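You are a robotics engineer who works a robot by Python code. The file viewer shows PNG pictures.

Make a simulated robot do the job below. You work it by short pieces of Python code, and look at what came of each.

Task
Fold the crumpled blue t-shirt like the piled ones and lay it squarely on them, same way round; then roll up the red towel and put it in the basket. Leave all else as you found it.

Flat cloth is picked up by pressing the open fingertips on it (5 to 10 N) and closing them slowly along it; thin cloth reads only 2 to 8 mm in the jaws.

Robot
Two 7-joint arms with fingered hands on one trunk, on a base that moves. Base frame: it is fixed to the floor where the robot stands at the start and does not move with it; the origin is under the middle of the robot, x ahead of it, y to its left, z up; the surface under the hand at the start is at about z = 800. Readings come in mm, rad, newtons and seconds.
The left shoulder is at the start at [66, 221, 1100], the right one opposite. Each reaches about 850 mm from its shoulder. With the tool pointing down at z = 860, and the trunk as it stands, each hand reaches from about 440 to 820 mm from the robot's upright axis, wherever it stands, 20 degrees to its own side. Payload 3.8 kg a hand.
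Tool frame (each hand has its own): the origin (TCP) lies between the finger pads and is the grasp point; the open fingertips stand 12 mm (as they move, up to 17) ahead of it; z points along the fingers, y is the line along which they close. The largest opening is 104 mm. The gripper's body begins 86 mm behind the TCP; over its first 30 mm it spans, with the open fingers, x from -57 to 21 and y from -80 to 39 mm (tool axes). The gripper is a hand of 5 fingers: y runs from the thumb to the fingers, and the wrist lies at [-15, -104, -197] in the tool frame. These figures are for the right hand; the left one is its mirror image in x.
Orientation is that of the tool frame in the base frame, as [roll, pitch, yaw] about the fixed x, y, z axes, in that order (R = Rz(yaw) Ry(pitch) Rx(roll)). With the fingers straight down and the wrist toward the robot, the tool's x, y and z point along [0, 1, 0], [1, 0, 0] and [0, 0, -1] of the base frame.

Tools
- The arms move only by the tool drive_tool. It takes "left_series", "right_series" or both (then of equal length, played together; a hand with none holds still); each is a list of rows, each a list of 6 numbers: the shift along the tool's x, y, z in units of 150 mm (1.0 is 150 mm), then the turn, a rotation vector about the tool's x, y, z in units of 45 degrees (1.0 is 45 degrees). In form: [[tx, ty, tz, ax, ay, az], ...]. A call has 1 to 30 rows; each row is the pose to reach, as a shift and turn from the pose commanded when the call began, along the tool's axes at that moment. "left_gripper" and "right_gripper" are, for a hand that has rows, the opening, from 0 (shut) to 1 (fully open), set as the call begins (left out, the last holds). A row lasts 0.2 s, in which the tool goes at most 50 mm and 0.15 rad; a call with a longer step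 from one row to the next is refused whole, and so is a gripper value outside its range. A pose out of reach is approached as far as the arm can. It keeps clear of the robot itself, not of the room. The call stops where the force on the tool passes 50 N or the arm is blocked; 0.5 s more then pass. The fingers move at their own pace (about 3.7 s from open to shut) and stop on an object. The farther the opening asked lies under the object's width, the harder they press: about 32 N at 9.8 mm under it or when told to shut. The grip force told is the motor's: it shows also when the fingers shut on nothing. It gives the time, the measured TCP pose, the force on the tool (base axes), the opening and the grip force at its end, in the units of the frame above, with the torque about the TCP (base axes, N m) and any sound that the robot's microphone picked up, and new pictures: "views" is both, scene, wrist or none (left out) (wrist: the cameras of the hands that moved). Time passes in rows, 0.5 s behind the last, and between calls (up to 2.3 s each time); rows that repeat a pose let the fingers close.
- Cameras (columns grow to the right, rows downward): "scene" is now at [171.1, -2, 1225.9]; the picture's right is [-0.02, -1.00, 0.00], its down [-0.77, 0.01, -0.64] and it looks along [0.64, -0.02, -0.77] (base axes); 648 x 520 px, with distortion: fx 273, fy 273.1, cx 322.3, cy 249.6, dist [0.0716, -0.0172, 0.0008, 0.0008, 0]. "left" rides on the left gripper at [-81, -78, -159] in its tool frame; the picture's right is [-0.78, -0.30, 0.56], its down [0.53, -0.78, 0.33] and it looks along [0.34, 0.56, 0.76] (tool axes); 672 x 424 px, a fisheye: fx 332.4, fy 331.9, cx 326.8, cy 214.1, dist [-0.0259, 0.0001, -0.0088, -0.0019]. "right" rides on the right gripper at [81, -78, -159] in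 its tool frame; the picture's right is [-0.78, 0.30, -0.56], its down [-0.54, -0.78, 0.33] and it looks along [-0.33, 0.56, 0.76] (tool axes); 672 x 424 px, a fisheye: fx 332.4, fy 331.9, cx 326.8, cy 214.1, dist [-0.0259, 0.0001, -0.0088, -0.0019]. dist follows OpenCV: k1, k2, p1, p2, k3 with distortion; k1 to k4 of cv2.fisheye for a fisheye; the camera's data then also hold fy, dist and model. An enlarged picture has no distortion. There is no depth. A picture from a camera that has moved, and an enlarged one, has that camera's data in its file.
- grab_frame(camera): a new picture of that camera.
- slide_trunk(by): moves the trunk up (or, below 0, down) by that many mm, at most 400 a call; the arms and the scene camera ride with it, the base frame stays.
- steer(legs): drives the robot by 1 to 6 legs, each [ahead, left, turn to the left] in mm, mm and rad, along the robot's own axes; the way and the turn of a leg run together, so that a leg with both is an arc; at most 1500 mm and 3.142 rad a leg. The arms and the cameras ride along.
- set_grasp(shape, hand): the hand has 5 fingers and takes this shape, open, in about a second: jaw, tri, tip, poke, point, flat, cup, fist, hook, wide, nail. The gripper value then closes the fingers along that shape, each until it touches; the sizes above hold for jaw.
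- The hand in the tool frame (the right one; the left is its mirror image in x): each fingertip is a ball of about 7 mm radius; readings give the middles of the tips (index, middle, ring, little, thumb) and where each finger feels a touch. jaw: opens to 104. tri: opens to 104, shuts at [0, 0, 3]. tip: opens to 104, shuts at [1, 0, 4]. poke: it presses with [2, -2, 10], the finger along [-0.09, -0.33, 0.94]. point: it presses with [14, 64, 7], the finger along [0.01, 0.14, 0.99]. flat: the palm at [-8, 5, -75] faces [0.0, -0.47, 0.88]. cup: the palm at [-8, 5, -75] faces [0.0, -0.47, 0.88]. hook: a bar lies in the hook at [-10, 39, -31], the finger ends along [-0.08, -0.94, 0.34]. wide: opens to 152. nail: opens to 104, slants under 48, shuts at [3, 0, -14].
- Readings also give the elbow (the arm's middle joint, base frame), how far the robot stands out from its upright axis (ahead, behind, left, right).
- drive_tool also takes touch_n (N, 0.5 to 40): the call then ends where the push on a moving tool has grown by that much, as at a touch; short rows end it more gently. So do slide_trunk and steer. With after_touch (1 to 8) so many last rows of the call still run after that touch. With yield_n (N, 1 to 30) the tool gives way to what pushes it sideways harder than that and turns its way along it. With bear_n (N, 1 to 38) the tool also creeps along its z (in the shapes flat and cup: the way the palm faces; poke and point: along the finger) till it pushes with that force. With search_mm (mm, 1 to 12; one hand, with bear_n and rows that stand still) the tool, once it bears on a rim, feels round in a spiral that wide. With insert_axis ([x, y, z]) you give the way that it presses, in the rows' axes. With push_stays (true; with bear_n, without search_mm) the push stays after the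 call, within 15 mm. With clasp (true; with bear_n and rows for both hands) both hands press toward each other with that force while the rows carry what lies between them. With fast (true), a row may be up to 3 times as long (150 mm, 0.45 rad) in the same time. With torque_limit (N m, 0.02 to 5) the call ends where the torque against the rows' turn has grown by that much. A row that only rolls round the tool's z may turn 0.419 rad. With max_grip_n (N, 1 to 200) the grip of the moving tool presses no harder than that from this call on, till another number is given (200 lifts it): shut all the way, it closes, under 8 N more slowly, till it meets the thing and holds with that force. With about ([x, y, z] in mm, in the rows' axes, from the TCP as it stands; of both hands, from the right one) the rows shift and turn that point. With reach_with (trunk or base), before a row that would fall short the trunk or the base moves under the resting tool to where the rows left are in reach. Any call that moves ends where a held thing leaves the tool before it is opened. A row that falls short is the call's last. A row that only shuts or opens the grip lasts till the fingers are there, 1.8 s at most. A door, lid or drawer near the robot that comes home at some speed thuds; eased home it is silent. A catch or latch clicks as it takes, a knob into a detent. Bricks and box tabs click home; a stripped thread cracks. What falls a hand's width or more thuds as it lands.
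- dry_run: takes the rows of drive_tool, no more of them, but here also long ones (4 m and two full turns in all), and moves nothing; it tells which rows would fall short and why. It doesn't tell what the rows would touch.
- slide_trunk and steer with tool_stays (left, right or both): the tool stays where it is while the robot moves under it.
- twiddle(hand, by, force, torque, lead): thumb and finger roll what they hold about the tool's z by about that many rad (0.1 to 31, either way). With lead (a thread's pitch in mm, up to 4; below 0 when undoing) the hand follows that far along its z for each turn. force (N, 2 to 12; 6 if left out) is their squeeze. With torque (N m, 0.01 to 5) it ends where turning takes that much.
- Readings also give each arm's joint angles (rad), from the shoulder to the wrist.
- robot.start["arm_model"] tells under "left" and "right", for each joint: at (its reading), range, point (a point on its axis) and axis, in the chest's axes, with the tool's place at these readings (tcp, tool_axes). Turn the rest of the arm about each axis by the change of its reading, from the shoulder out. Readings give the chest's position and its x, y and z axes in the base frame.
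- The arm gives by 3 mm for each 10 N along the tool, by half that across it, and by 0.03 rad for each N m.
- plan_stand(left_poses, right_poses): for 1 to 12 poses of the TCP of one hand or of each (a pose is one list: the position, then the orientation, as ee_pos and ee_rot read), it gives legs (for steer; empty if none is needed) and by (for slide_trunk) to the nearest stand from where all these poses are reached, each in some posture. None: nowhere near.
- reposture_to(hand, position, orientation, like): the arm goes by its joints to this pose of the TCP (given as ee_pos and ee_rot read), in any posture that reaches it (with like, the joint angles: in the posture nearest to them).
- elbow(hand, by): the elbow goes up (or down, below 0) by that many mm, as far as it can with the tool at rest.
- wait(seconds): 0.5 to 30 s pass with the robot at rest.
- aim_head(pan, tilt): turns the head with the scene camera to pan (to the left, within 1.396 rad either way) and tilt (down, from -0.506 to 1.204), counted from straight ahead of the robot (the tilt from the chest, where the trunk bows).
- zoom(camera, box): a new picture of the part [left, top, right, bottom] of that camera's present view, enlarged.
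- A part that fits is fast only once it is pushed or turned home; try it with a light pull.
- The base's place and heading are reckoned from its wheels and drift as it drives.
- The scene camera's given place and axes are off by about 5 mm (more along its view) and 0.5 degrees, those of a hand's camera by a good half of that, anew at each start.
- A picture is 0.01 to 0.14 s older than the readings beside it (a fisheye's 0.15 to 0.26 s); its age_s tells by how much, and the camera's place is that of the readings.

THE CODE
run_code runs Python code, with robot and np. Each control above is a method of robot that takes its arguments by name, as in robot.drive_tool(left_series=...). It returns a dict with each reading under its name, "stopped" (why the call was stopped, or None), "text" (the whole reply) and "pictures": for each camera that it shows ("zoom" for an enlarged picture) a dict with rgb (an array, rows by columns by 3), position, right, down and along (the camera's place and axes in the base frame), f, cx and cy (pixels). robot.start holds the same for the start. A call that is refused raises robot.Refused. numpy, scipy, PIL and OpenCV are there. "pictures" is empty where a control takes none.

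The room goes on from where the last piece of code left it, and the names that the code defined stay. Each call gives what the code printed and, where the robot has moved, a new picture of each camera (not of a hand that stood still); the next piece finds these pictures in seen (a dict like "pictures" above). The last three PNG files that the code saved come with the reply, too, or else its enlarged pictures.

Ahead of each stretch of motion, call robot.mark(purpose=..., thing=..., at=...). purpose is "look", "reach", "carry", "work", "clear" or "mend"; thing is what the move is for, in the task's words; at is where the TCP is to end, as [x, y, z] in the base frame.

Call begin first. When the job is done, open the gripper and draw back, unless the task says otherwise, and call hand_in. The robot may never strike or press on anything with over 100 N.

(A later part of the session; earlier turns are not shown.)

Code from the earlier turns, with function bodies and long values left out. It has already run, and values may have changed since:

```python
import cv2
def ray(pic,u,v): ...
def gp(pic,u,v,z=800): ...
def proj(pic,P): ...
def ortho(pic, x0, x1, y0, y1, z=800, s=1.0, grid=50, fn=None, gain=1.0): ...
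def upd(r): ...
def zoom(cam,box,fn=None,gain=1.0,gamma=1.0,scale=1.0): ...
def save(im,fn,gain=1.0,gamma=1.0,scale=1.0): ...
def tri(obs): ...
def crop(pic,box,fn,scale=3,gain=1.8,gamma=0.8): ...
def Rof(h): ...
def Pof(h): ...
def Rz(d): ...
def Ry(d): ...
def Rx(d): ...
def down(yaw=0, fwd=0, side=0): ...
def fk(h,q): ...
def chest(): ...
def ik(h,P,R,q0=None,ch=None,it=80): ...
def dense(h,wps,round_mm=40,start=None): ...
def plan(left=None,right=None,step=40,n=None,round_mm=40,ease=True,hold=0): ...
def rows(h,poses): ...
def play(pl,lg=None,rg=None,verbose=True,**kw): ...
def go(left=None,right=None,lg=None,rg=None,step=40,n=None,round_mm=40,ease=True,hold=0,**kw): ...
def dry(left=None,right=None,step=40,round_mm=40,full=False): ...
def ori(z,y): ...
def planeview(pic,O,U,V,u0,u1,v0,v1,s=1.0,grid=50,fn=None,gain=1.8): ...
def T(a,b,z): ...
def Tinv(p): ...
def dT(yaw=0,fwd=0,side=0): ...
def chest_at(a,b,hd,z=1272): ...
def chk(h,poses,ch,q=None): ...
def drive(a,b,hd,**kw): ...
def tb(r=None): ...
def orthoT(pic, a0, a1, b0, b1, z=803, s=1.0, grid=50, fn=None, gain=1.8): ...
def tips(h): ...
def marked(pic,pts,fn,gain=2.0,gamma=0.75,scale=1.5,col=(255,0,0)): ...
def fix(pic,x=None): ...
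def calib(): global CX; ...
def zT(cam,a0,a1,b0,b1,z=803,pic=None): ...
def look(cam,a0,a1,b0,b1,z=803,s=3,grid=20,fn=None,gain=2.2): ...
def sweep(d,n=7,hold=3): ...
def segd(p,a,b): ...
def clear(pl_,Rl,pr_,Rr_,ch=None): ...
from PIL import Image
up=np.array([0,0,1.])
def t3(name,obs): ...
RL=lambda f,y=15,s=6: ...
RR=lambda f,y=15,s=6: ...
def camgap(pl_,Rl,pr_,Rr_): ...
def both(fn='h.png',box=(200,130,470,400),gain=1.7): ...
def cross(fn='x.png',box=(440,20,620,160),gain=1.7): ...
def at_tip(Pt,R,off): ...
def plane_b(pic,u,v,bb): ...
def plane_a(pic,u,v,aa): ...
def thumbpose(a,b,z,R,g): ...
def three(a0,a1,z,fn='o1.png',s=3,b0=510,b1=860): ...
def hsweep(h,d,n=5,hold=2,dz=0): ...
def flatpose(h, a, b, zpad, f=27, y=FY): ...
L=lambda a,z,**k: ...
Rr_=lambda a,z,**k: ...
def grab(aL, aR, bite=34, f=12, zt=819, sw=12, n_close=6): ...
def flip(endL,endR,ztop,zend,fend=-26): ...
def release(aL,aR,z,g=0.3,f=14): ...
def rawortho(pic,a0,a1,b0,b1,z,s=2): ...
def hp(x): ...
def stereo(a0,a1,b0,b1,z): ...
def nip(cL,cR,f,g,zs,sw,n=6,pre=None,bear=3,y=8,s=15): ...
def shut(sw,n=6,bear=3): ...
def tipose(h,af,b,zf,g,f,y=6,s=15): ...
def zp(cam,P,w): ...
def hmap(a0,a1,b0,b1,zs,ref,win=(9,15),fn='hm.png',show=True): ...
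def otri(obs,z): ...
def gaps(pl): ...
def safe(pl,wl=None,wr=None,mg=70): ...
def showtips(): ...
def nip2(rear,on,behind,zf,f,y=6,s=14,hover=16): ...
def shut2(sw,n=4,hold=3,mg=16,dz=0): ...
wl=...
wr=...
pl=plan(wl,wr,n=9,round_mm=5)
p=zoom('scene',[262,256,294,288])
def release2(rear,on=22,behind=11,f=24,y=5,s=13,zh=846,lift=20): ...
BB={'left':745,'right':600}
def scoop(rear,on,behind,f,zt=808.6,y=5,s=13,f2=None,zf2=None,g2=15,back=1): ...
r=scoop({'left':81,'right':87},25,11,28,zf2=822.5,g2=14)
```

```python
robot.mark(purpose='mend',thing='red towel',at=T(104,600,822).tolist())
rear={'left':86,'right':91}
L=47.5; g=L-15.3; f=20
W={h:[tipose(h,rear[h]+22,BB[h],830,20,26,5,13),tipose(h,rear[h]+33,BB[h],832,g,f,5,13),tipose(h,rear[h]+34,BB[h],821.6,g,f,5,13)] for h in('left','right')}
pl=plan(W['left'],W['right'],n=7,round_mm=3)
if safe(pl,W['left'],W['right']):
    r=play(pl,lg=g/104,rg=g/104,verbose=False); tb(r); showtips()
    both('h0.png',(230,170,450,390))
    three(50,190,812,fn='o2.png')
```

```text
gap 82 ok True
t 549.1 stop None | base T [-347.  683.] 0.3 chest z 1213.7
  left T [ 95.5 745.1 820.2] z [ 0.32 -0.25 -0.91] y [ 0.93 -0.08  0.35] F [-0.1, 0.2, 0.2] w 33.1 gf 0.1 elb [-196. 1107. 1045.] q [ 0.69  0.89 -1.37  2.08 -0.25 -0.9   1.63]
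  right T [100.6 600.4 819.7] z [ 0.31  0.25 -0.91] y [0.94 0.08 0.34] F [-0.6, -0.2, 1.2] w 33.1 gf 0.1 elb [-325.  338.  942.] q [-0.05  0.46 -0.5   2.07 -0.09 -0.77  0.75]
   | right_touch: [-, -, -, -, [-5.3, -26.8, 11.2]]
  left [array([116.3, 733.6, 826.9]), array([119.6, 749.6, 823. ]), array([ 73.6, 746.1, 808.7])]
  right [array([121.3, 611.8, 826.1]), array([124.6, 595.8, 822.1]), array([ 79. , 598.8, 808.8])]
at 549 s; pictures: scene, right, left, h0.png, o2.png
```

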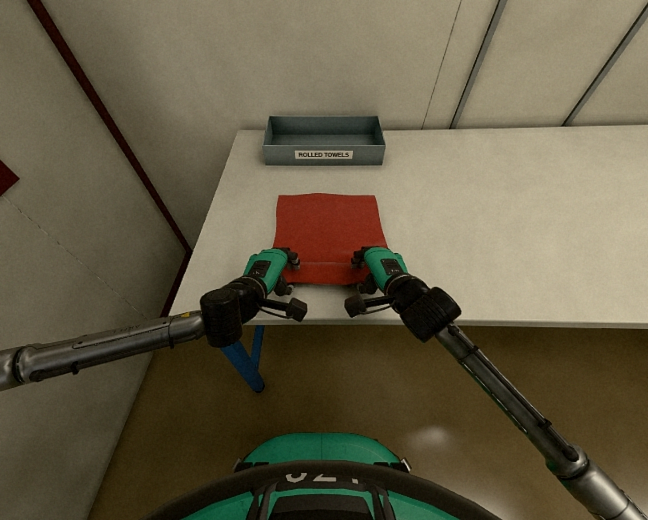

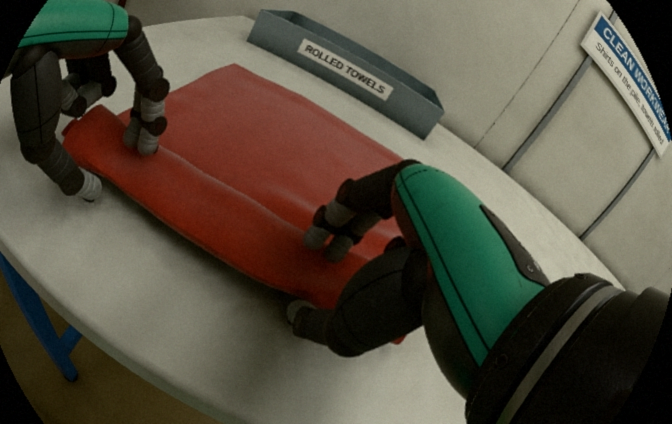

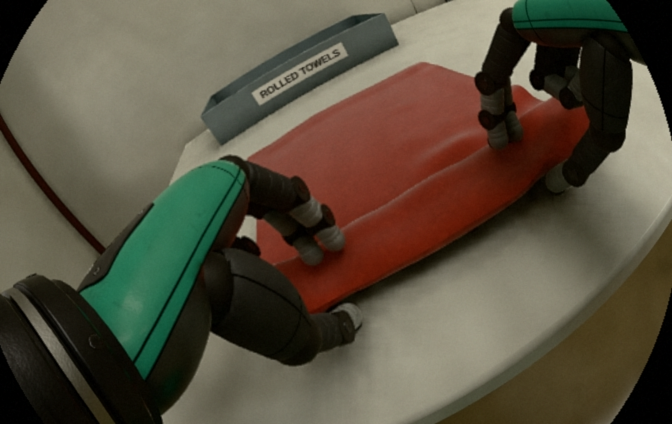

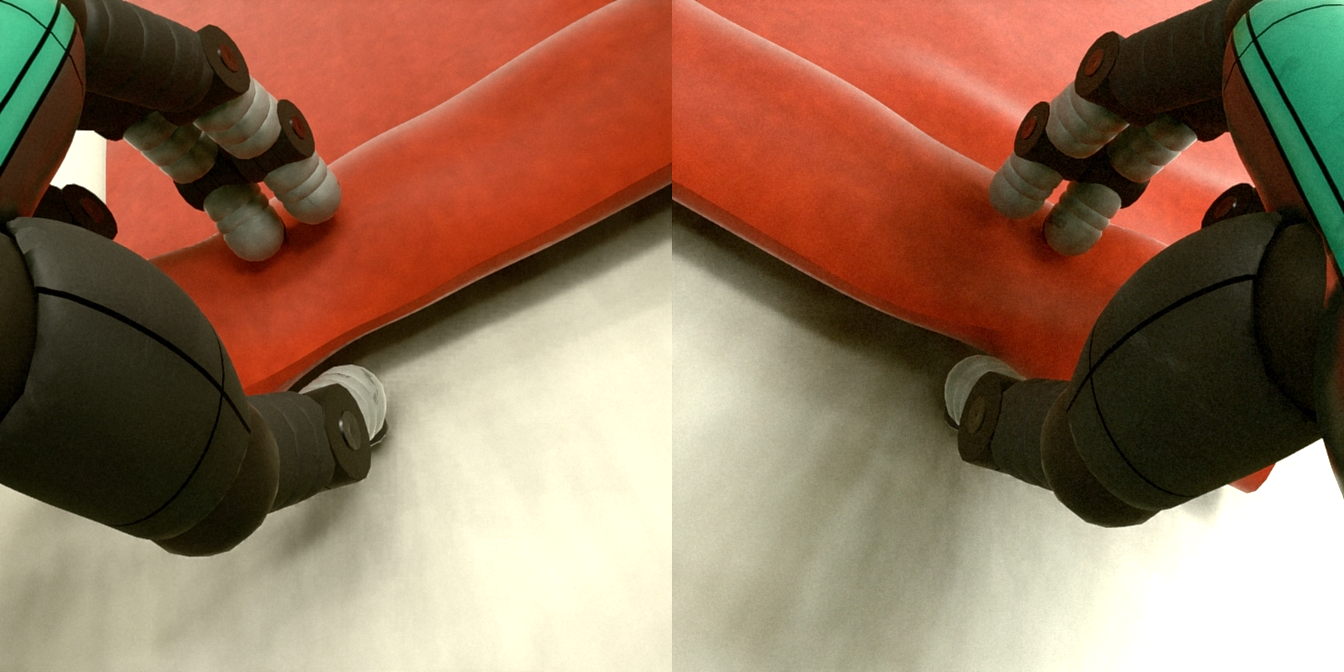

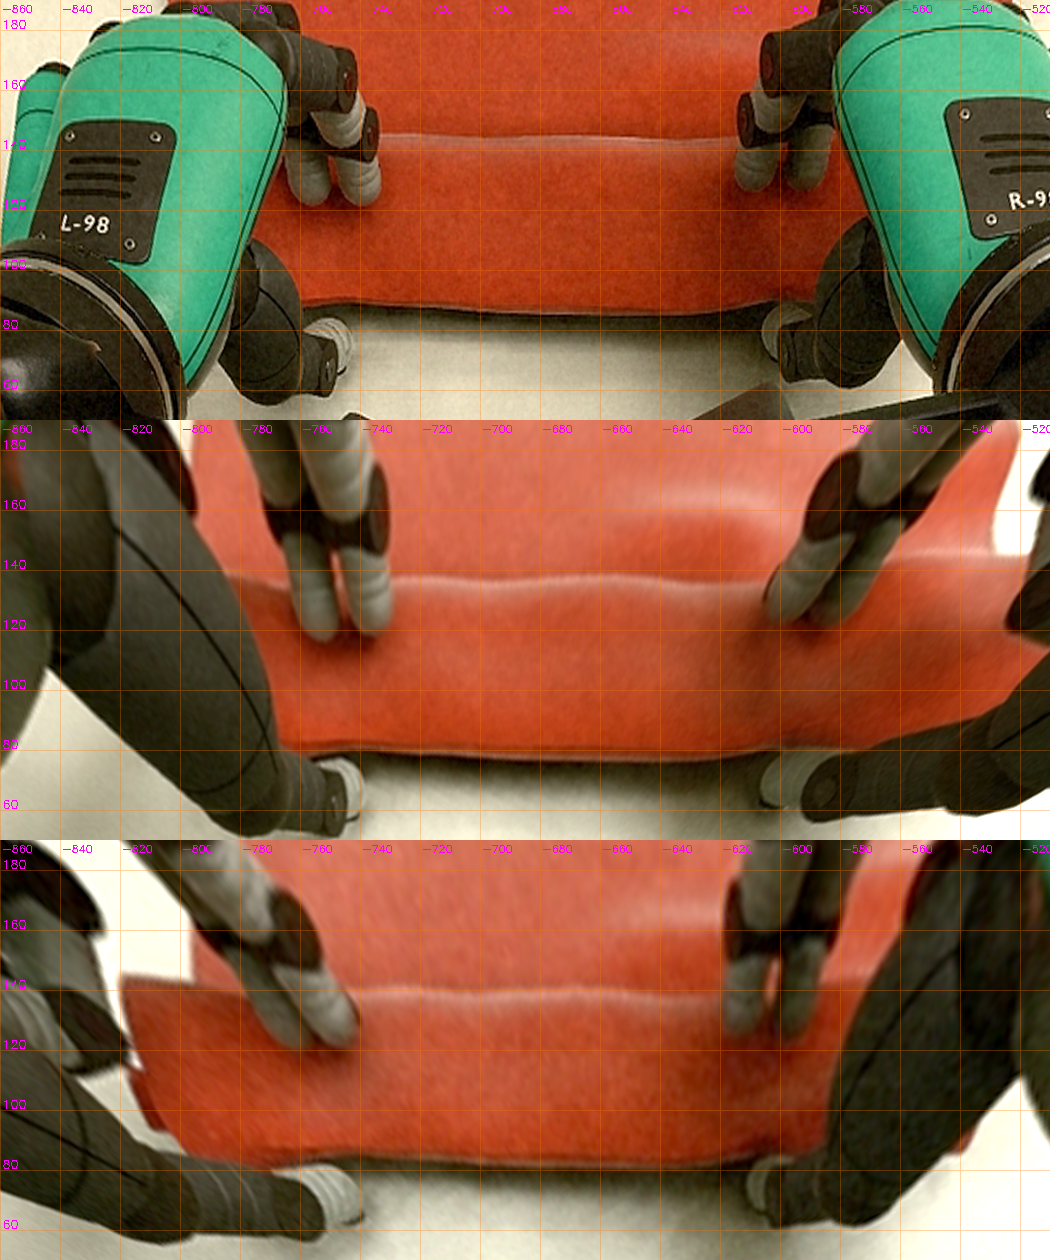

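```python
AF={'left':119.5,'right':124.5}
r=play({h:[tipose(h,AF[h],BB[h],819.3,32,16,5,13)] for h in('left','right')},verbose=False); tb(r); showtips()
gs=[(27,16),(21.5,16),(17,16),(15,16)]
r=play({h:[tipose(h,AF[h]+0.5,BB[h],819.3,g,f,5,13) for g,f in gs] for h in('left','right')},lg=0.14,rg=0.14,verbose=False); tb(r); showtips()
both('h0.png',(230,170,450,390)); cross('x.png',(440,70,600,230))
```

```text
t 549.7 stop None | base T [-347.  683.] 0.3 chest z 1213.6
  left T [ 95.2 745.1 818.7] z [ 0.24 -0.25 -0.94] y [ 0.96 -0.09  0.27] F [-0.5, 0.0, 0.5] w 33.1 gf 0.1 elb [-188. 1106. 1050.] q [ 0.74  0.88 -1.37  2.08 -0.09 -0.92  1.56]
  right T [100.4 600.2 818.3] z [ 0.25  0.24 -0.94] y [0.96 0.08 0.27] F [0.2, 0.5, 0.6] w 33.1 gf 0.1 elb [-312.  337.  943.] q [ 0.    0.47 -0.51  2.07 -0.01 -0.87  0.73]
  left [array([116.5, 733.5, 823.6]), array([119.5, 749.6, 819.6]), array([ 72.5, 746.2, 809.1])]
  right [array([121.6, 611.6, 823.1]), array([124.6, 595.6, 818.9]), array([ 78.2, 598.5, 809. ])]
t 550.9 stop None | base T [-347.  683.] 0.3 chest z 1213.5
  left T [103.5 745.  821.1] z [ 0.25 -0.25 -0.94] y [ 0.96 -0.08  0.27] F [0.0, 0.0, 0.8] w 16.7 gf 13.7 elb [-184. 1104. 1050.] q [ 0.75  0.87 -1.36  2.05 -0.07 -0.91  1.54]
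  right T [108.2 599.6 821.1] z [ 0.25  0.24 -0.94] y [0.96 0.08 0.27] F [0.2, 0.3, 1.2] w 15.6 gf 10.0 elb [-303.  335.  944.] q [ 0.04  0.48 -0.52  2.06  0.01 -0.87  0.74]
  left [array([112.2, 735.3, 823.5]), array([116.1, 750.9, 821.9]), array([ 95.3, 744.1, 819.9])]
  right [array([117.7, 607.9, 822.6]), array([119.8, 591.7, 820.5]), array([ 99.1, 600.6, 818.1])]
at 551 s; pictures: scene, right, left, h0.png, x.png
```

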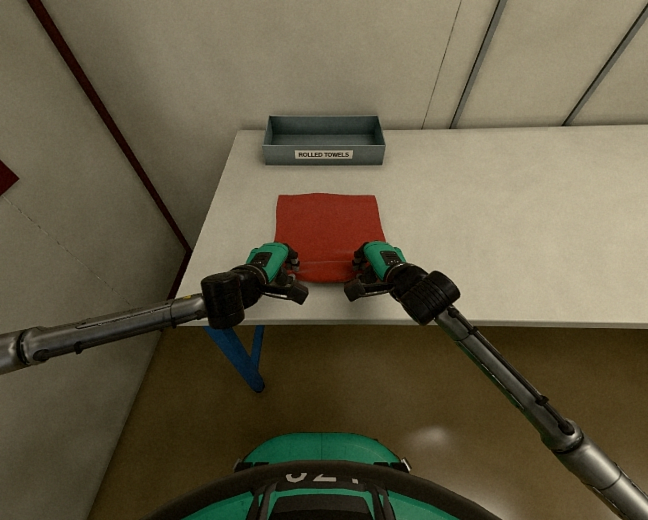

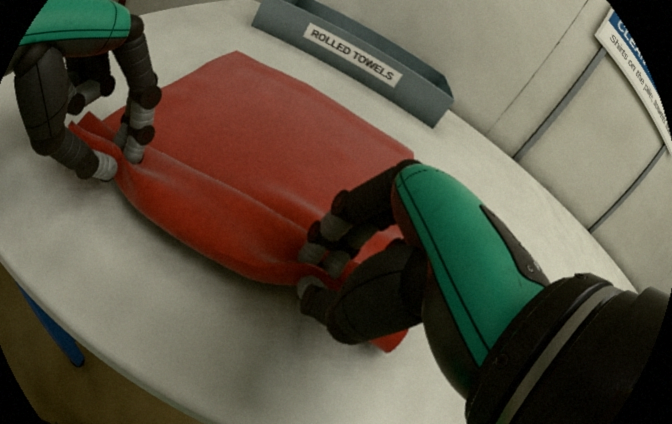

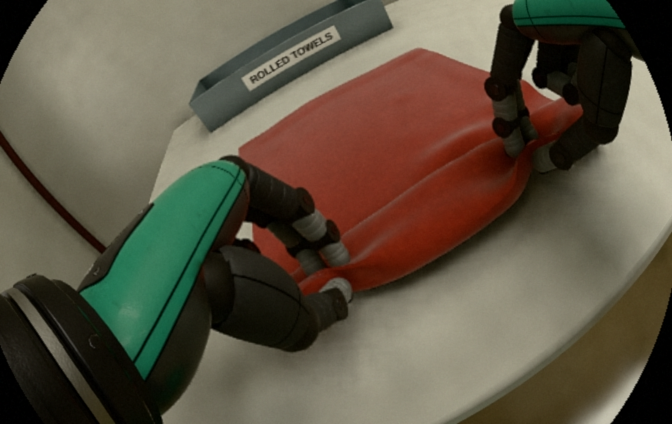

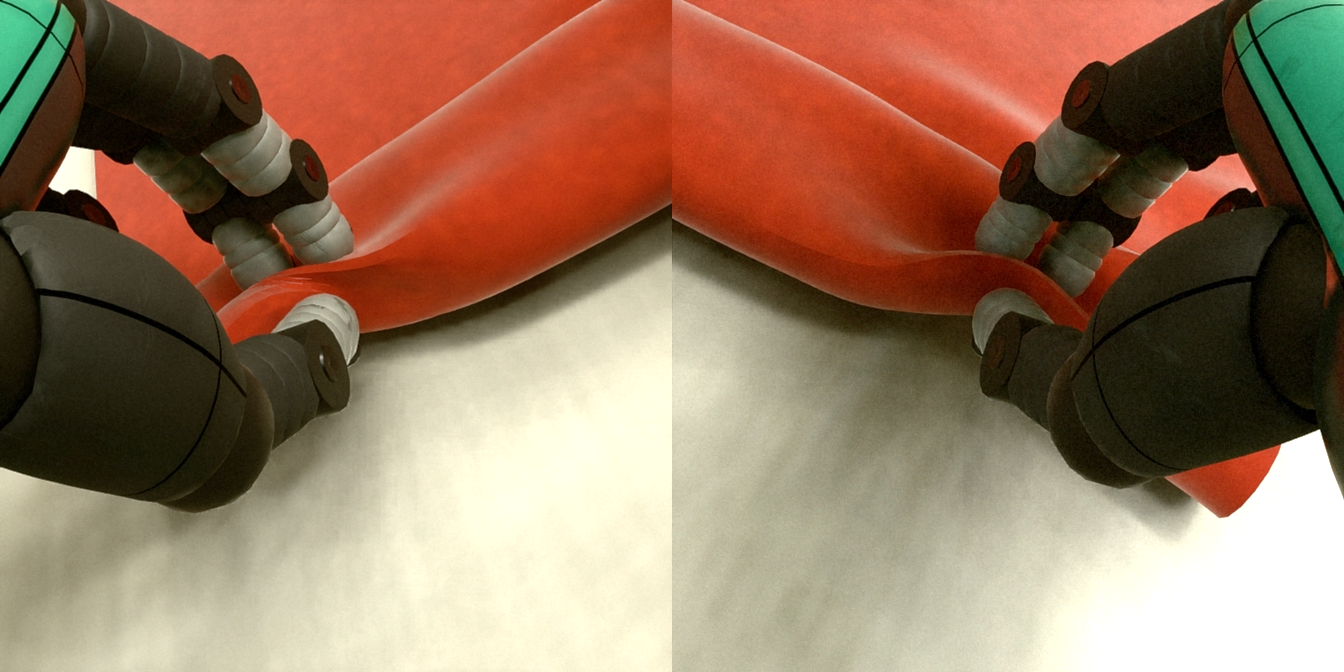

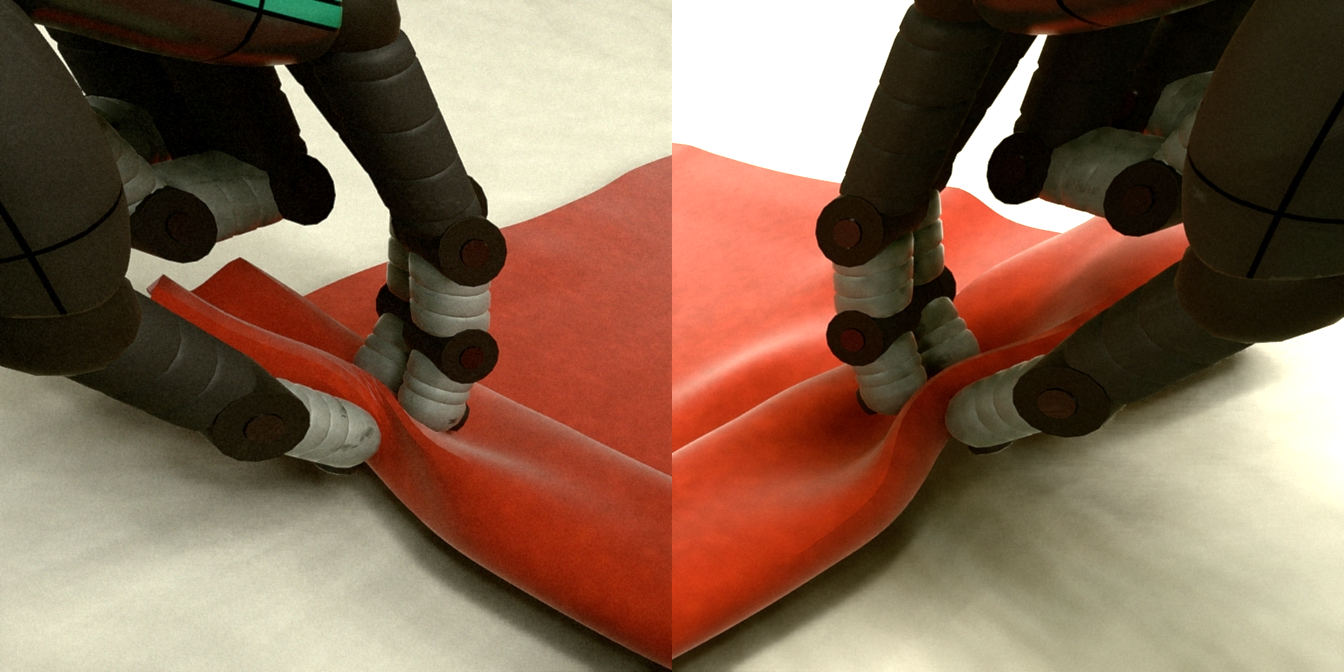

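```python
r=shut2(3,n=2,hold=1)
def flip2(piv,rad,end,zend,fend=-36,f0=8,zp=808,n=12,s=(14,15,16,17,17),back=(0,0)):
    W={}
    for k,(h,RF) in enumerate((('left',RL),('right',RR))):
        w=[]; b_=Tinv(Pof(h))[1]; adv=end[h]-(piv[h]+np.sqrt(max(rad**2-(zend-zp)**2,1)))
        for i,(th,u) in enumerate([(45,0),(72,.2),(102,.5),(130,.8)]):
            t=np.radians(th); w.append((T(piv[h]-rad*np.cos(t)+adv*u-back[k]*(1-u),b_,zp+rad*np.sin(t)),RF(f0+(fend-f0)*[0,.25,.55,.85][i],[5,4,3,2][i],s[i])))
        w.append((T(end[h],b_,zend),RF(fend,2,s[4]))); W[h]=w
    print([Tinv(p).round()[[0,2]].tolist() for p,R in W['left']],[Tinv(p).round()[[0,2]].tolist() for p,R in W['right']])
    pl=plan(W['left'],W['right'],n=n,round_mm=5)
    if not safe(pl,W['left'],W['right'],mg=68): return None
    robot.mark(purpose='work',thing='red towel',at=W['right'][-1][0].tolist())
    r=play(pl,verbose=False); tb(r); showtips(); return r
r=flip2({'left':128,'right':131},41,{'left':171,'right':175},826,back=(0,4))
if r:
    both('h0.png',(170,130,470,424))
    three(100,240,815,fn='o2.png')
```

```text
t 552.1 stop None | base T [-347.  683.] 0.3 chest z 1212.7
  left T [105.3 745.1 821.4] z [ 0.25 -0.25 -0.94] y [ 0.96 -0.08  0.27] F [-0.6, -0.2, 2.0] w 10.3 gf 15.7 elb [-181. 1105. 1052.] q [ 0.77  0.87 -1.38  2.05 -0.06 -0.91  1.55]
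  right T [110.4 599.6 821.5] z [ 0.25  0.24 -0.94] y [0.96 0.08 0.27] F [-0.9, -0.1, 3.0] w 8.0 gf 16.2 elb [-301.  335.  943.] q [ 0.04  0.48 -0.52  2.05  0.02 -0.87  0.73]
  left [array([113.4, 736. , 822.4]), array([117.1, 752.1, 819.9]), array([ 97.9, 744.9, 817.9])]
  right [array([118.7, 608.8, 822.6]), array([121.2, 593.5, 818.8]), array([103.4, 600.1, 818.8])]
[[-7.9, 8.8, 3.3], [8.8, 10.3, 2.6], [25.2, -5.4, -64.7], [37.1, -5.6, -70.0], [-0.6, -8.0, 1.5]] [[7.9, 9.0, 3.2], [-8.1, 9.1, 3.7], [-24.3, -6.0, -65.6], [-37.2, -4.9, -69.8], [0.9, -7.4, 0.9]]
[[99.0, 837.0], [117.0, 847.0], [140.0, 848.0], [159.0, 839.0], [171.0, 826.0]] [[98.0, 837.0], [117.0, 847.0], [141.0, 848.0], [162.0, 839.0], [175.0, 826.0]]
gap 80 ok True
t 555.0 stop None | base T [-347.  683.] 0.3 chest z 1213.3
  left T [171.8 744.8 825.8] z [-0.57 -0.28 -0.77] y [ 0.81 -0.03 -0.59] F [0.2, 0.3, 0.4] w 6.1 gf 16.2 elb [ -72.  999. 1088.] q [ 1.16  0.44 -1.29  1.16  1.32 -1.28  0.78]
  right T [176.3 600.4 826.2] z [-0.57  0.28 -0.77] y [ 0.81  0.03 -0.59] F [-0.4, -0.2, 0.2] w 4.2 gf 16.3 elb [-106.  411. 1012.] q [ 0.81  0.21 -0.55  1.16  0.72 -1.6   0.57]
  left [array([175.9, 736.2, 822.7]), array([175.1, 752.3, 817.2]), array([163.5, 742.8, 830.3])]
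  right [array([180.7, 608.4, 822.5]), array([179. , 593.3, 817.3]), array([167.1, 600.9, 831.3])]
at 555 s; pictures: scene, right, left, h0.png, o2.png
```

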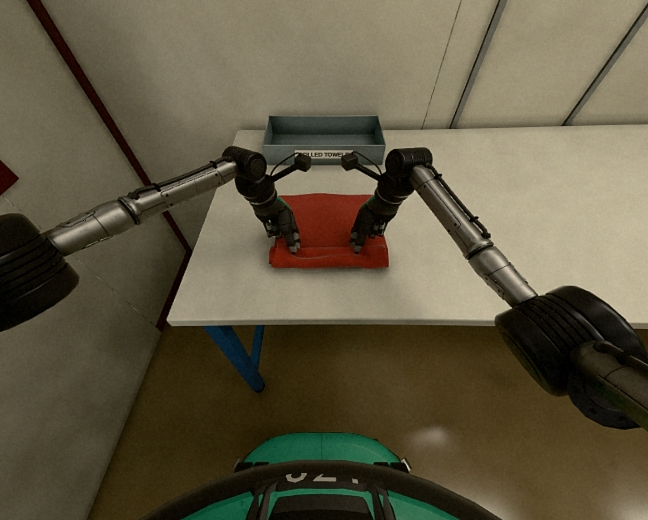

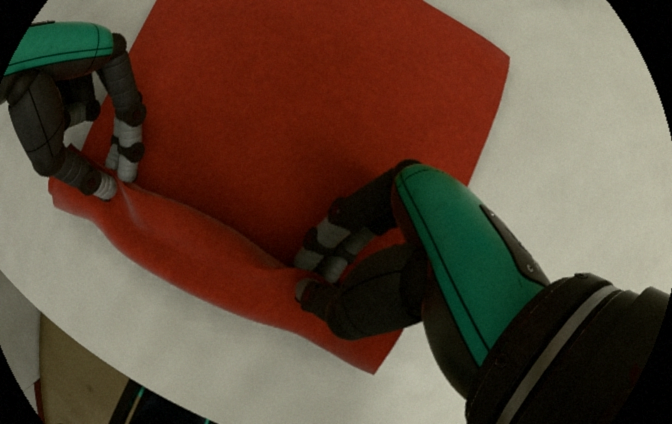

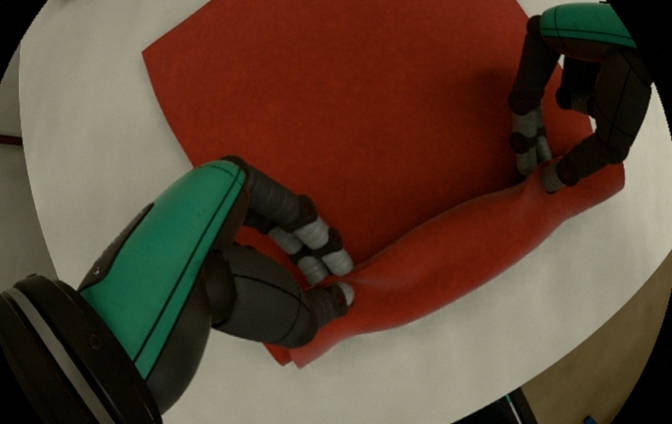

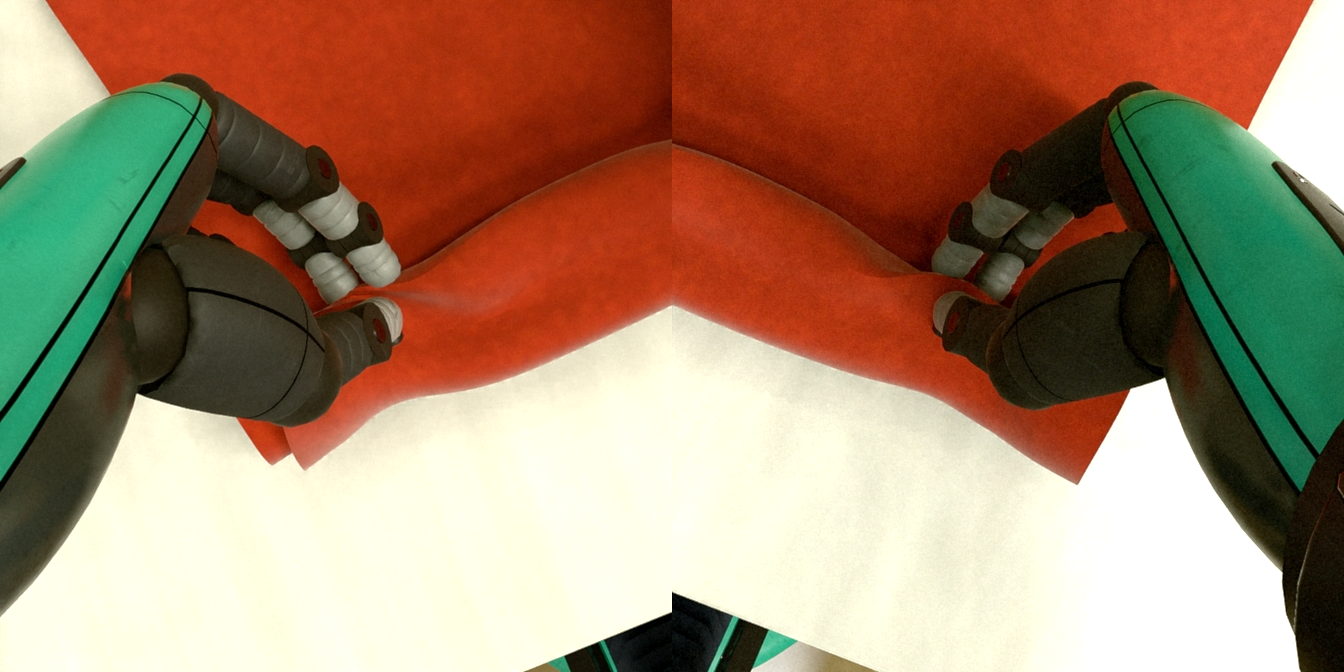

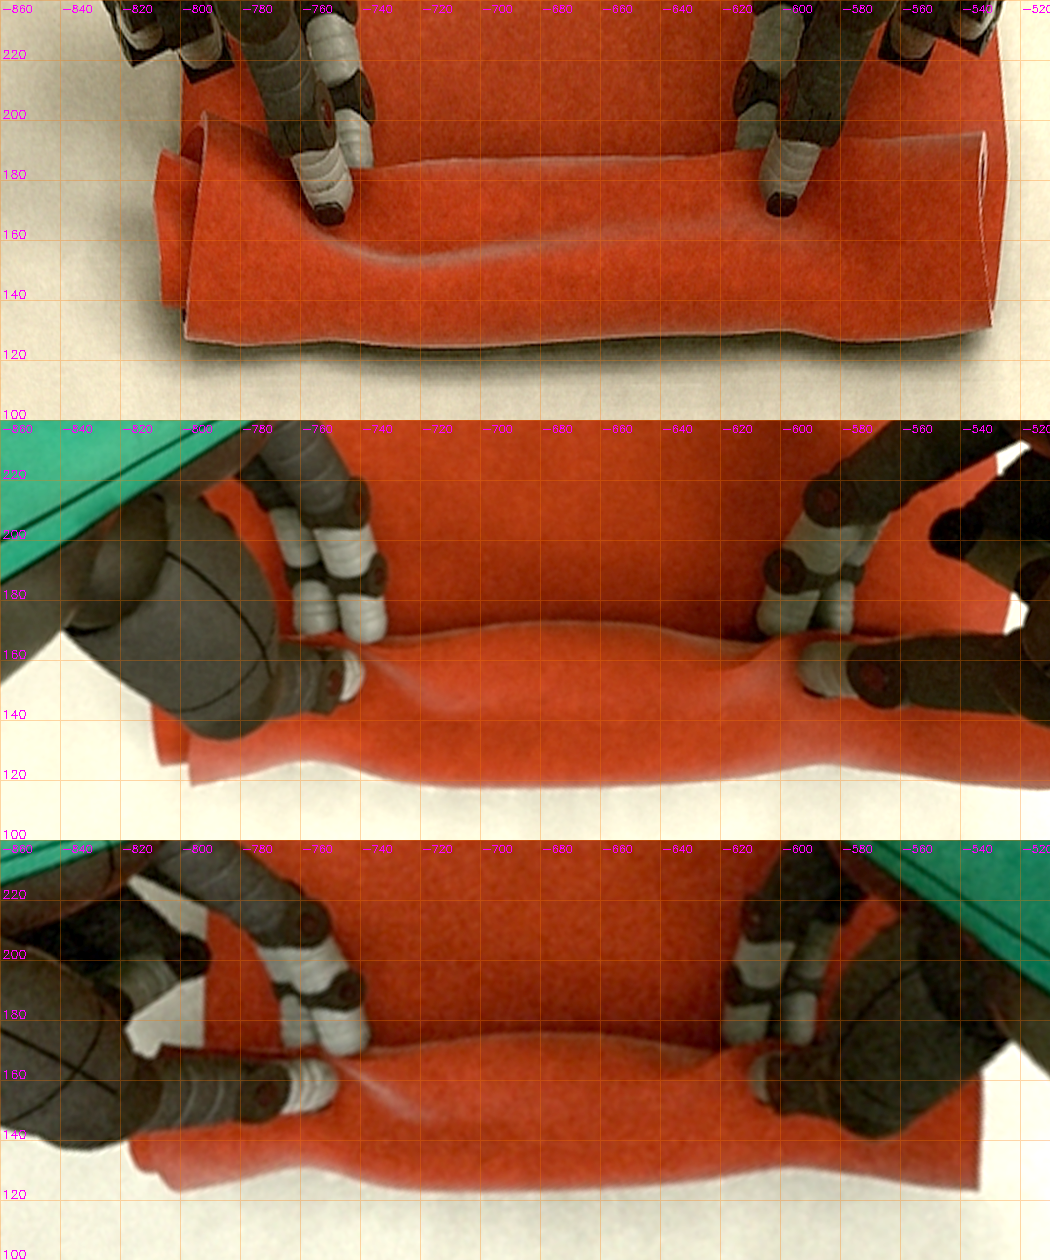

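```python
r=go(left=[(T(177,744.8,824.5),RL(-39,2,17))],right=[(T(182,600.4,825),RR(-39,2,17))],n=2,verbose=False); tb(r)
r=release2({'left':121,'right':127},on=36,behind=12,f=20,zh=850,lift=22)
if r: three(90,230,815,fn='o2.png')
```

```text
t 556.3 stop None | base T [-347.  683.] 0.3 chest z 1213.3
  left T [176.6 745.3 824.2] z [-0.61 -0.27 -0.75] y [ 0.78 -0.02 -0.63] F [0.1, 0.2, 0.1] w 6.1 gf 15.8 elb [ -65.  982. 1090.] q [ 1.18  0.38 -1.28  1.05  1.35 -1.32  0.74]
  right T [181.2 600.2 824.5] z [-0.61  0.27 -0.74] y [ 0.78  0.03 -0.63] F [-0.7, 0.2, 0.0] w 1.1 gf 16.1 elb [ -93.  423. 1024.] q [ 0.87  0.17 -0.56  1.03  0.73 -1.61  0.53]
gap 79 ok True
t 560.8 stop None | base T [-347.  683.] 0.3 chest z 1213.6
  left T [133.1 745.2 846.7] z [ 0.31 -0.26 -0.91] y [ 0.94 -0.08  0.34] F [-0.1, 0.5, 0.0] w 33.8 gf 0.0 elb [-176. 1103. 1058.] q [ 0.81  0.87 -1.35  2.03 -0.08 -0.88  1.55]
  right T [138.7 600.1 847.5] z [ 0.32  0.25 -0.92] y [0.94 0.08 0.35] F [0.1, 0.0, -0.1] w 34.6 gf 0.0 elb [-277.  327.  951.] q [ 0.14  0.52 -0.56  2.03  0.   -0.85  0.8 ]
  left [array([154.3, 734.1, 853.1]), array([158.1, 751.1, 848.9]), array([110.4, 746.4, 835.2])]
  right [array([160.1, 611.8, 854. ]), array([162.6, 594.3, 849.9]), array([116.6, 599.1, 835.9])]
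at 561 s; pictures: scene, right, left, o2.png
```

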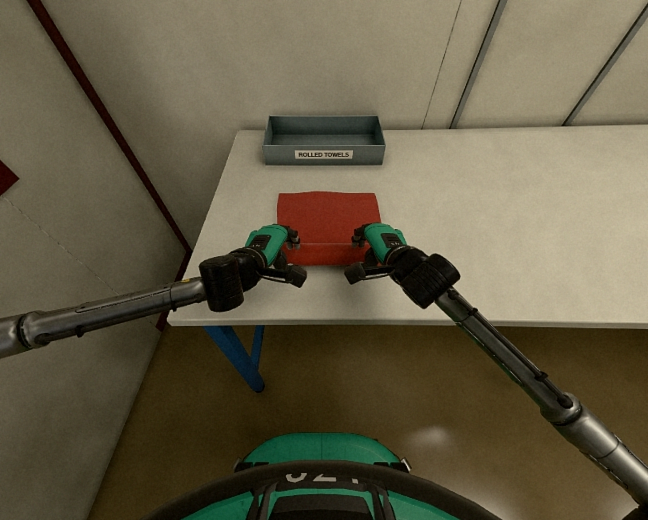

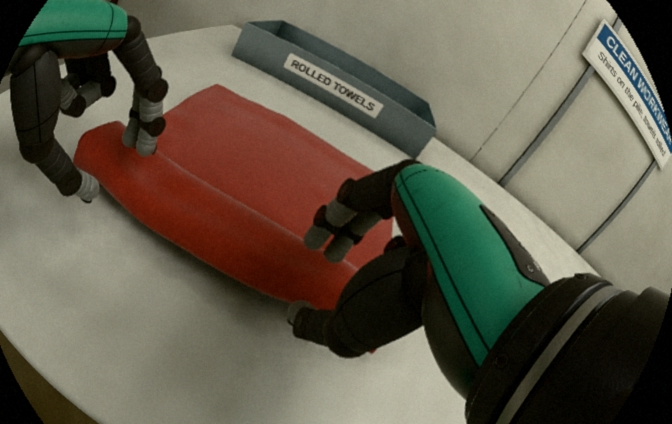

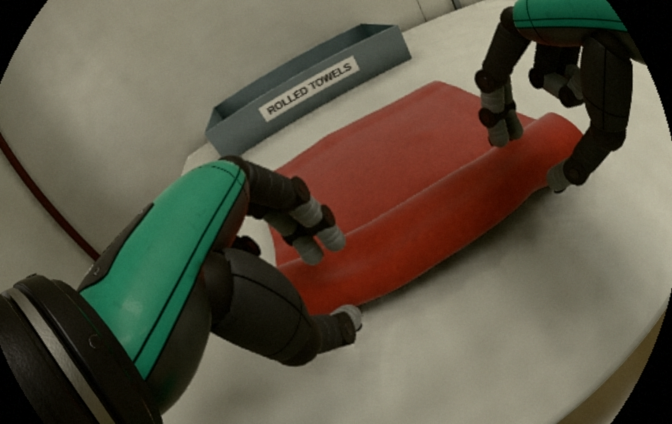

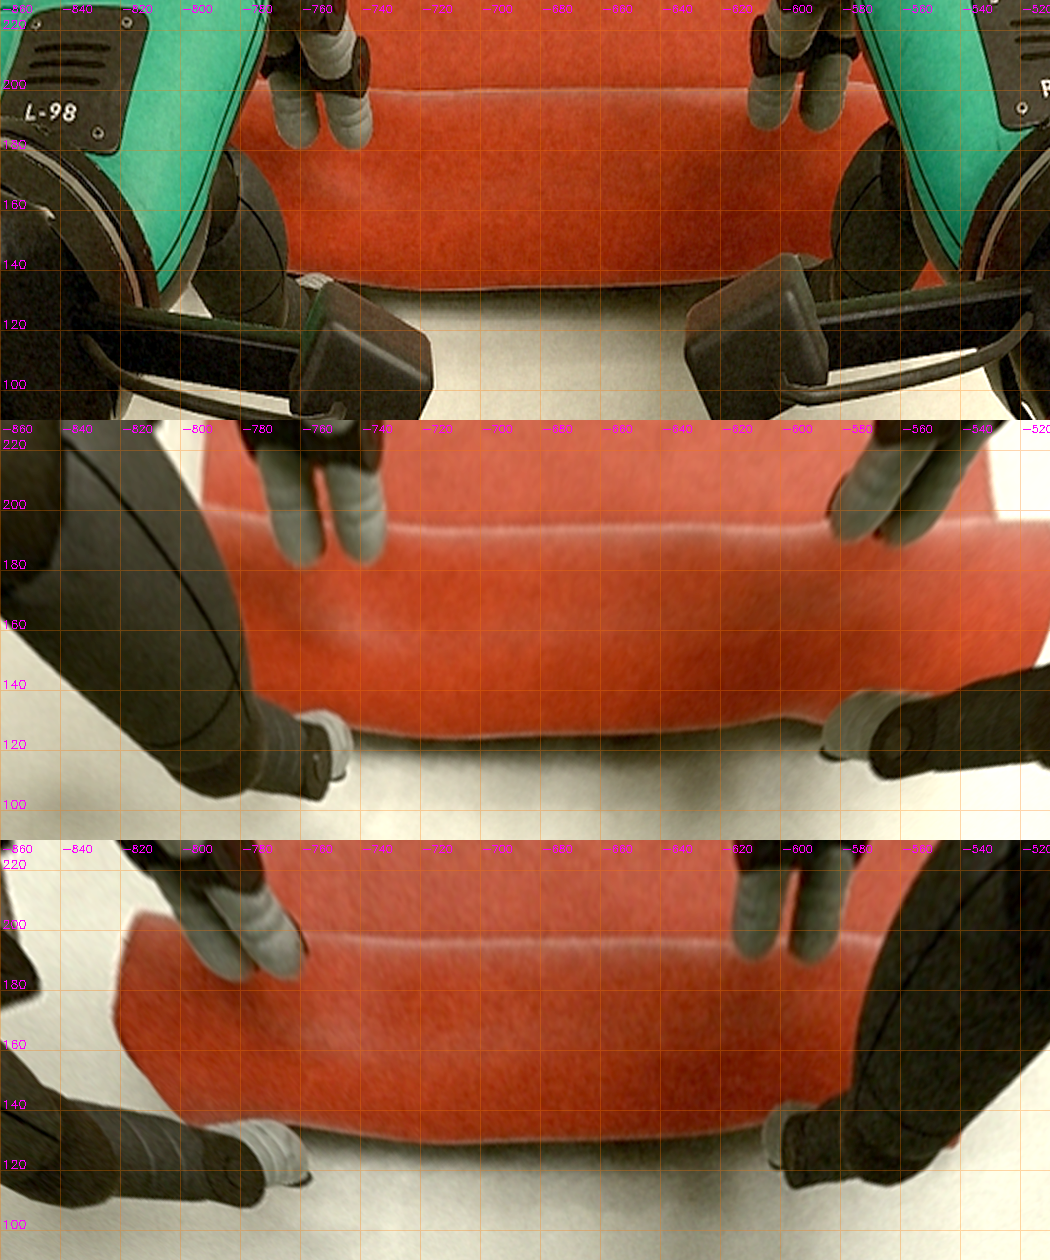

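```python
def bite(rear,on,behind,zf,zt=809.3,y=5,s=13,g2=15,hov=14,fwd=0.5):
    dz=zf-zt+2.6; f=np.degrees(np.arctan2(dz/np.cos(np.radians(s)),on+behind)); g=(on+behind)/np.cos(np.radians(f))-15.8
    W={h:[tipose(h,rear[h]+on-2,BB[h],zf+hov,g,f,y,s),tipose(h,rear[h]+on,BB[h],zf,g,f,y,s)] for h in('left','right')}
    pl=plan(W['left'],W['right'],9,round_mm=5)
    print('g',round(g,1),'f',round(f,1))
    if not safe(pl,W['left'],W['right']): return None
    robot.mark(purpose='reach',thing='red towel',at=W['right'][-1][0].tolist())
    r=play(pl,lg=g/104,rg=g/104,verbose=False); tb(r); showtips()
    n=int(round((g-g2)/5.4))+1; us=[min(1,(i+1)*5.4/(g-g2)) for i in range(n)]
    pl={h:[tipose(h,rear[h]+on+fwd*u,BB[h],zf,g+(g2-g)*u,f,y,s) for u in us] for h in('left','right')}
    r=play(pl,lg=g2/104,rg=g2/104,verbose=False); tb(r); showtips(); return r
r=bite({'left':134,'right':139},35,10,821.5,g2=16)
both('h0.png',(230,170,450,390)); cross('x.png',(440,70,600,230))
```

```text
g 31.7 f 18.7
gap 82 ok True
t 562.5 stop None | base T [-347.  683.] 0.3 chest z 1213.6
  left T [144.7 745.1 820.7] z [ 0.29 -0.25 -0.92] y [ 0.94 -0.09  0.32] F [-0.7, 0.1, 0.9] w 32.7 gf 0.0 elb [-170. 1093. 1049.] q [ 0.8   0.82 -1.36  1.93 -0.07 -0.83  1.54]
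  right T [149.  600.1 820. ] z [ 0.29  0.25 -0.92] y [0.94 0.08 0.32] F [-0.1, 0.3, 0.4] w 31.5 gf 0.1 elb [-270.  333.  948.] q [ 0.16  0.49 -0.57  1.93  0.02 -0.8   0.78]
  left [array([166.1, 733.9, 826.4]), array([168.8, 750.3, 822.5]), array([124. , 746.5, 810.3])]
  right [array([170.6, 611.8, 825.9]), array([173. , 594.4, 821.8]), array([128.2, 598.8, 809.8])]
t 563.8 stop None | base T [-347.  683.] 0.3 chest z 1213.6
  left T [152.  744.6 822.3] z [ 0.29 -0.25 -0.92] y [ 0.94 -0.08  0.32] F [0.0, -0.7, 1.6] w 14.4 gf 6.5 elb [-167. 1090. 1048.] q [ 0.8   0.81 -1.35  1.91 -0.06 -0.83  1.53]
  right T [157.9 600.5 822.3] z [ 0.29  0.25 -0.92] y [0.94 0.08 0.32] F [0.2, 0.6, 1.5] w 16.0 gf 5.9 elb [-262.  336.  949.] q [ 0.19  0.48 -0.58  1.9   0.03 -0.8   0.77]
  left [array([162.2, 735.1, 824.6]), array([164.7, 751.4, 822.6]), array([143.6, 744.4, 818. ])]
  right [array([170.1, 610.2, 825.2]), array([172.2, 593.6, 822.2]), array([147.4, 600.9, 817.2])]
at 564 s; pictures: scene, right, left, h0.png, x.png
```

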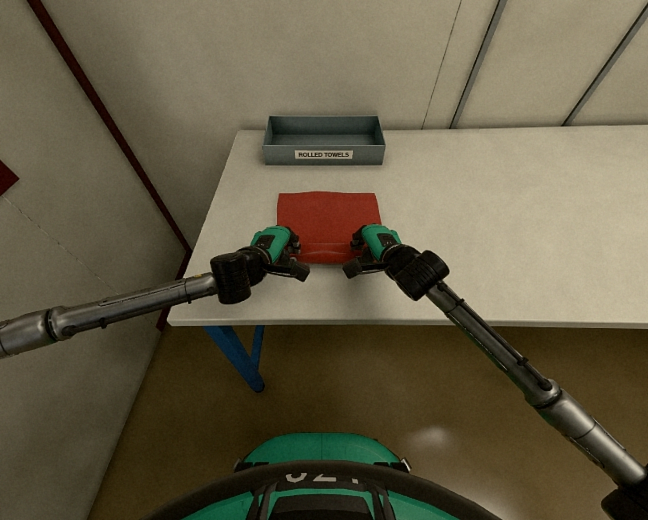

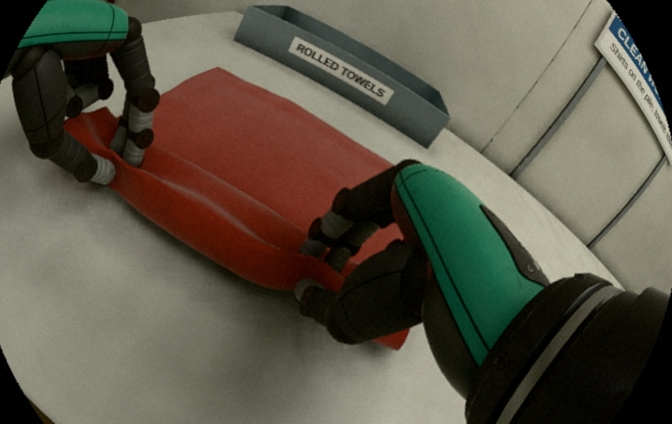

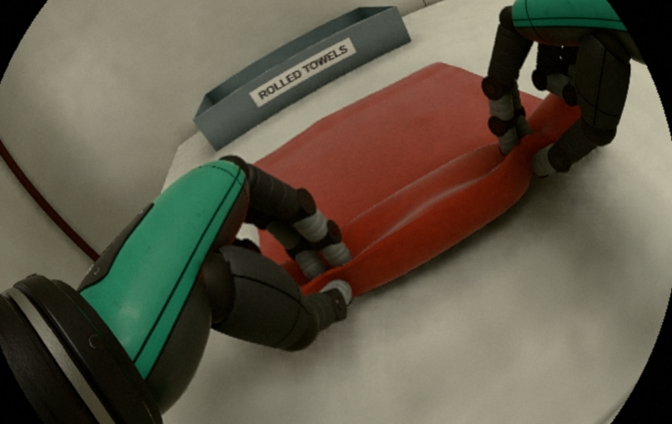

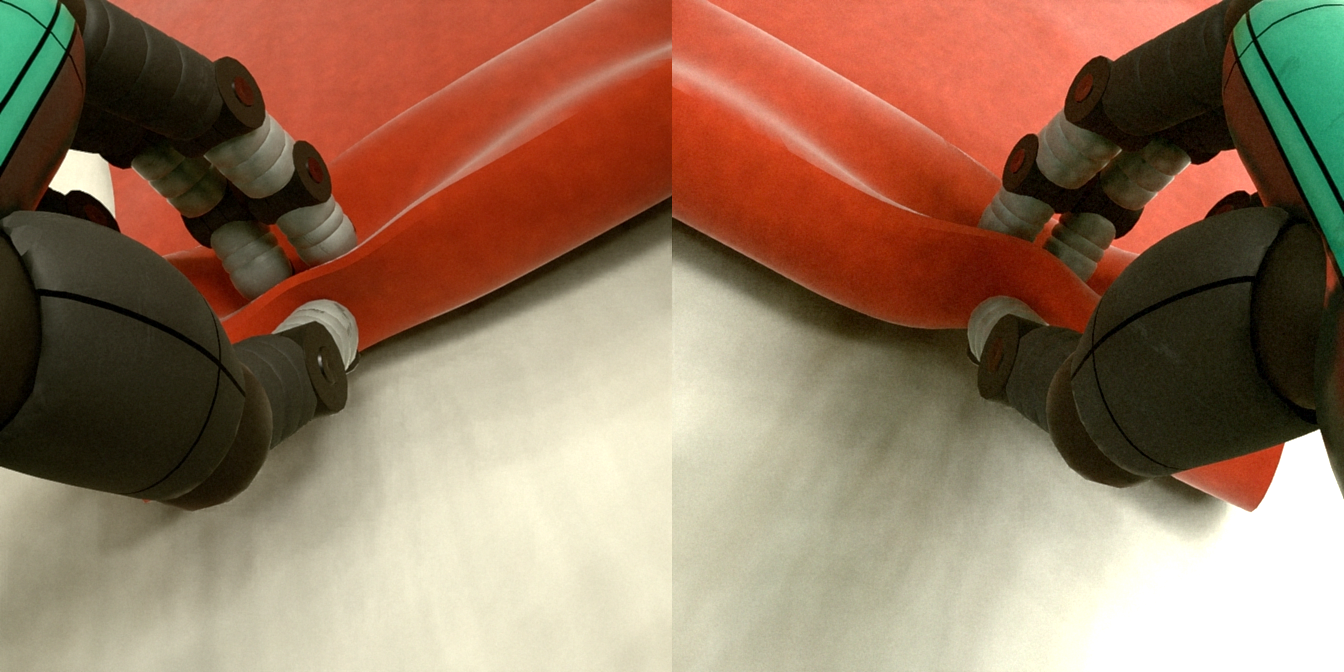

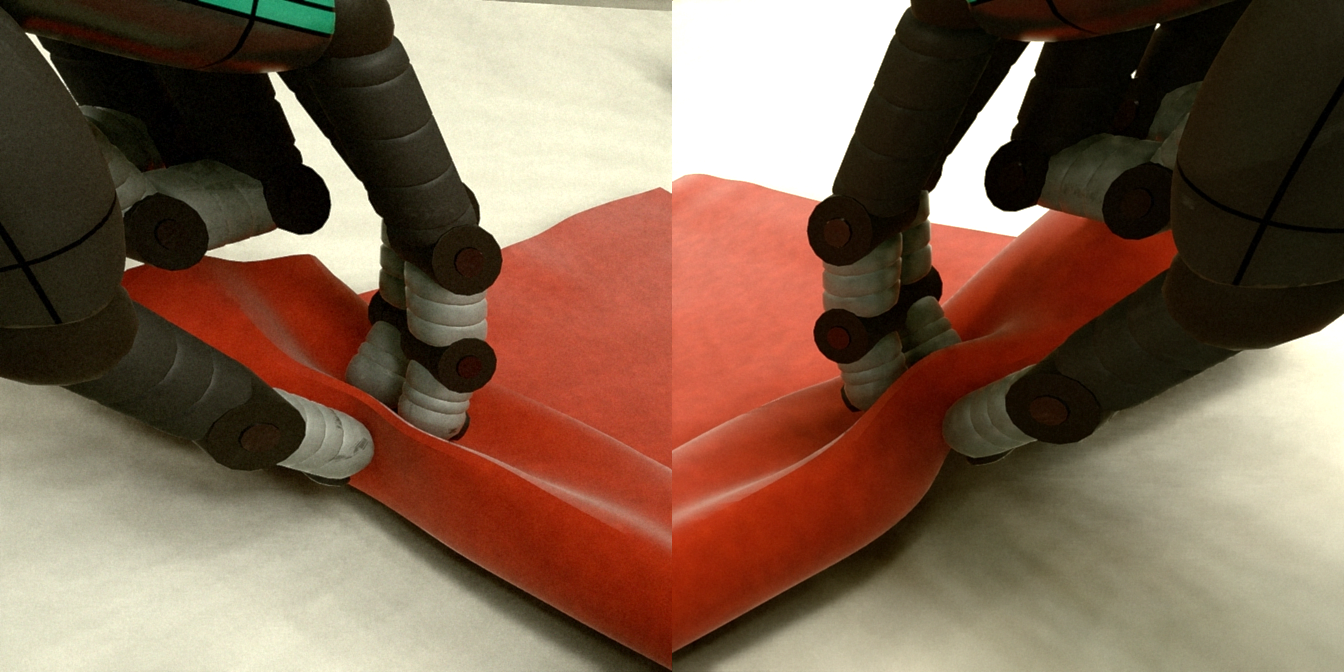

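```python
r=shut2(3,n=2,hold=1)
r=flip2({'left':185,'right':189},41,{'left':230,'right':234},828,fend=-33,zp=812,f0=10)
if r:
    both('h0.png',(170,130,470,424))
    three(150,290,818,fn='o2.png')
```

```text
t 565.0 stop None | base T [-347.  683.] 0.3 chest z 1213.6
  left T [154.7 744.8 822.9] z [ 0.29 -0.25 -0.92] y [ 0.95 -0.08  0.32] F [-0.3, -0.4, 2.2] w 7.6 gf 16.0 elb [-165. 1089. 1049.] q [ 0.81  0.8  -1.35  1.9  -0.05 -0.82  1.52]
  right T [160.3 599.8 822.5] z [ 0.29  0.25 -0.92] y [0.94 0.08 0.32] F [-0.6, 0.4, 2.7] w 10.6 gf 16.2 elb [-260.  337.  949.] q [ 0.2   0.48 -0.58  1.89  0.04 -0.8   0.77]
  left [array([162. , 736.1, 824.5]), array([165.8, 751.1, 821.8]), array([145.8, 743.8, 818.2])]
  right [array([169.5, 609.1, 824.8]), array([173.2, 593.1, 822.1]), array([151.2, 601. , 817.3])]
[[-7.7, 8.1, 2.8], [8.0, 9.7, 2.7], [24.5, -5.6, -64.8], [37.4, -4.5, -70.1], [-1.3, -9.8, 2.0]] [[8.0, 10.2, 2.9], [-8.6, 11.5, 2.5], [-24.9, -4.9, -65.8], [-37.0, -5.2, -70.0], [1.5, -10.2, 2.4]]
[[156.0, 841.0], [174.0, 851.0], [197.0, 852.0], [217.0, 843.0], [230.0, 828.0]] [[160.0, 841.0], [178.0, 851.0], [201.0, 852.0], [221.0, 843.0], [234.0, 828.0]]
gap 81 ok True
t 567.9 stop None | base T [-347.  683.] 0.3 chest z 1213.8
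  left T [230.2 744.5 827.3] z [-0.53 -0.28 -0.8 ] y [ 0.84 -0.03 -0.55] F [0.3, 0.5, 1.0] w 2.3 gf 15.8 elb [ -50.  945. 1103.] q [ 1.24  0.26 -1.28  0.78  1.35 -1.23  0.58]
  right T [234.5 600.3 827. ] z [-0.54  0.28 -0.8 ] y [ 0.84  0.04 -0.55] F [-0.4, 0.3, 0.7] w 5.3 gf 16.1 elb [ -67.  443. 1058.] q [ 1.02  0.1  -0.57  0.76  0.72 -1.44  0.42]
  left [array([234.1, 735.9, 823.8]), array([233.7, 752. , 818.6]), array([218.9, 743.6, 831. ])]
  right [array([239.9, 611.4, 822.7]), array([239.8, 593.1, 818.3]), array([222.9, 601.3, 831.1])]
at 568 s; pictures: scene, right, left, h0.png, o2.png
```

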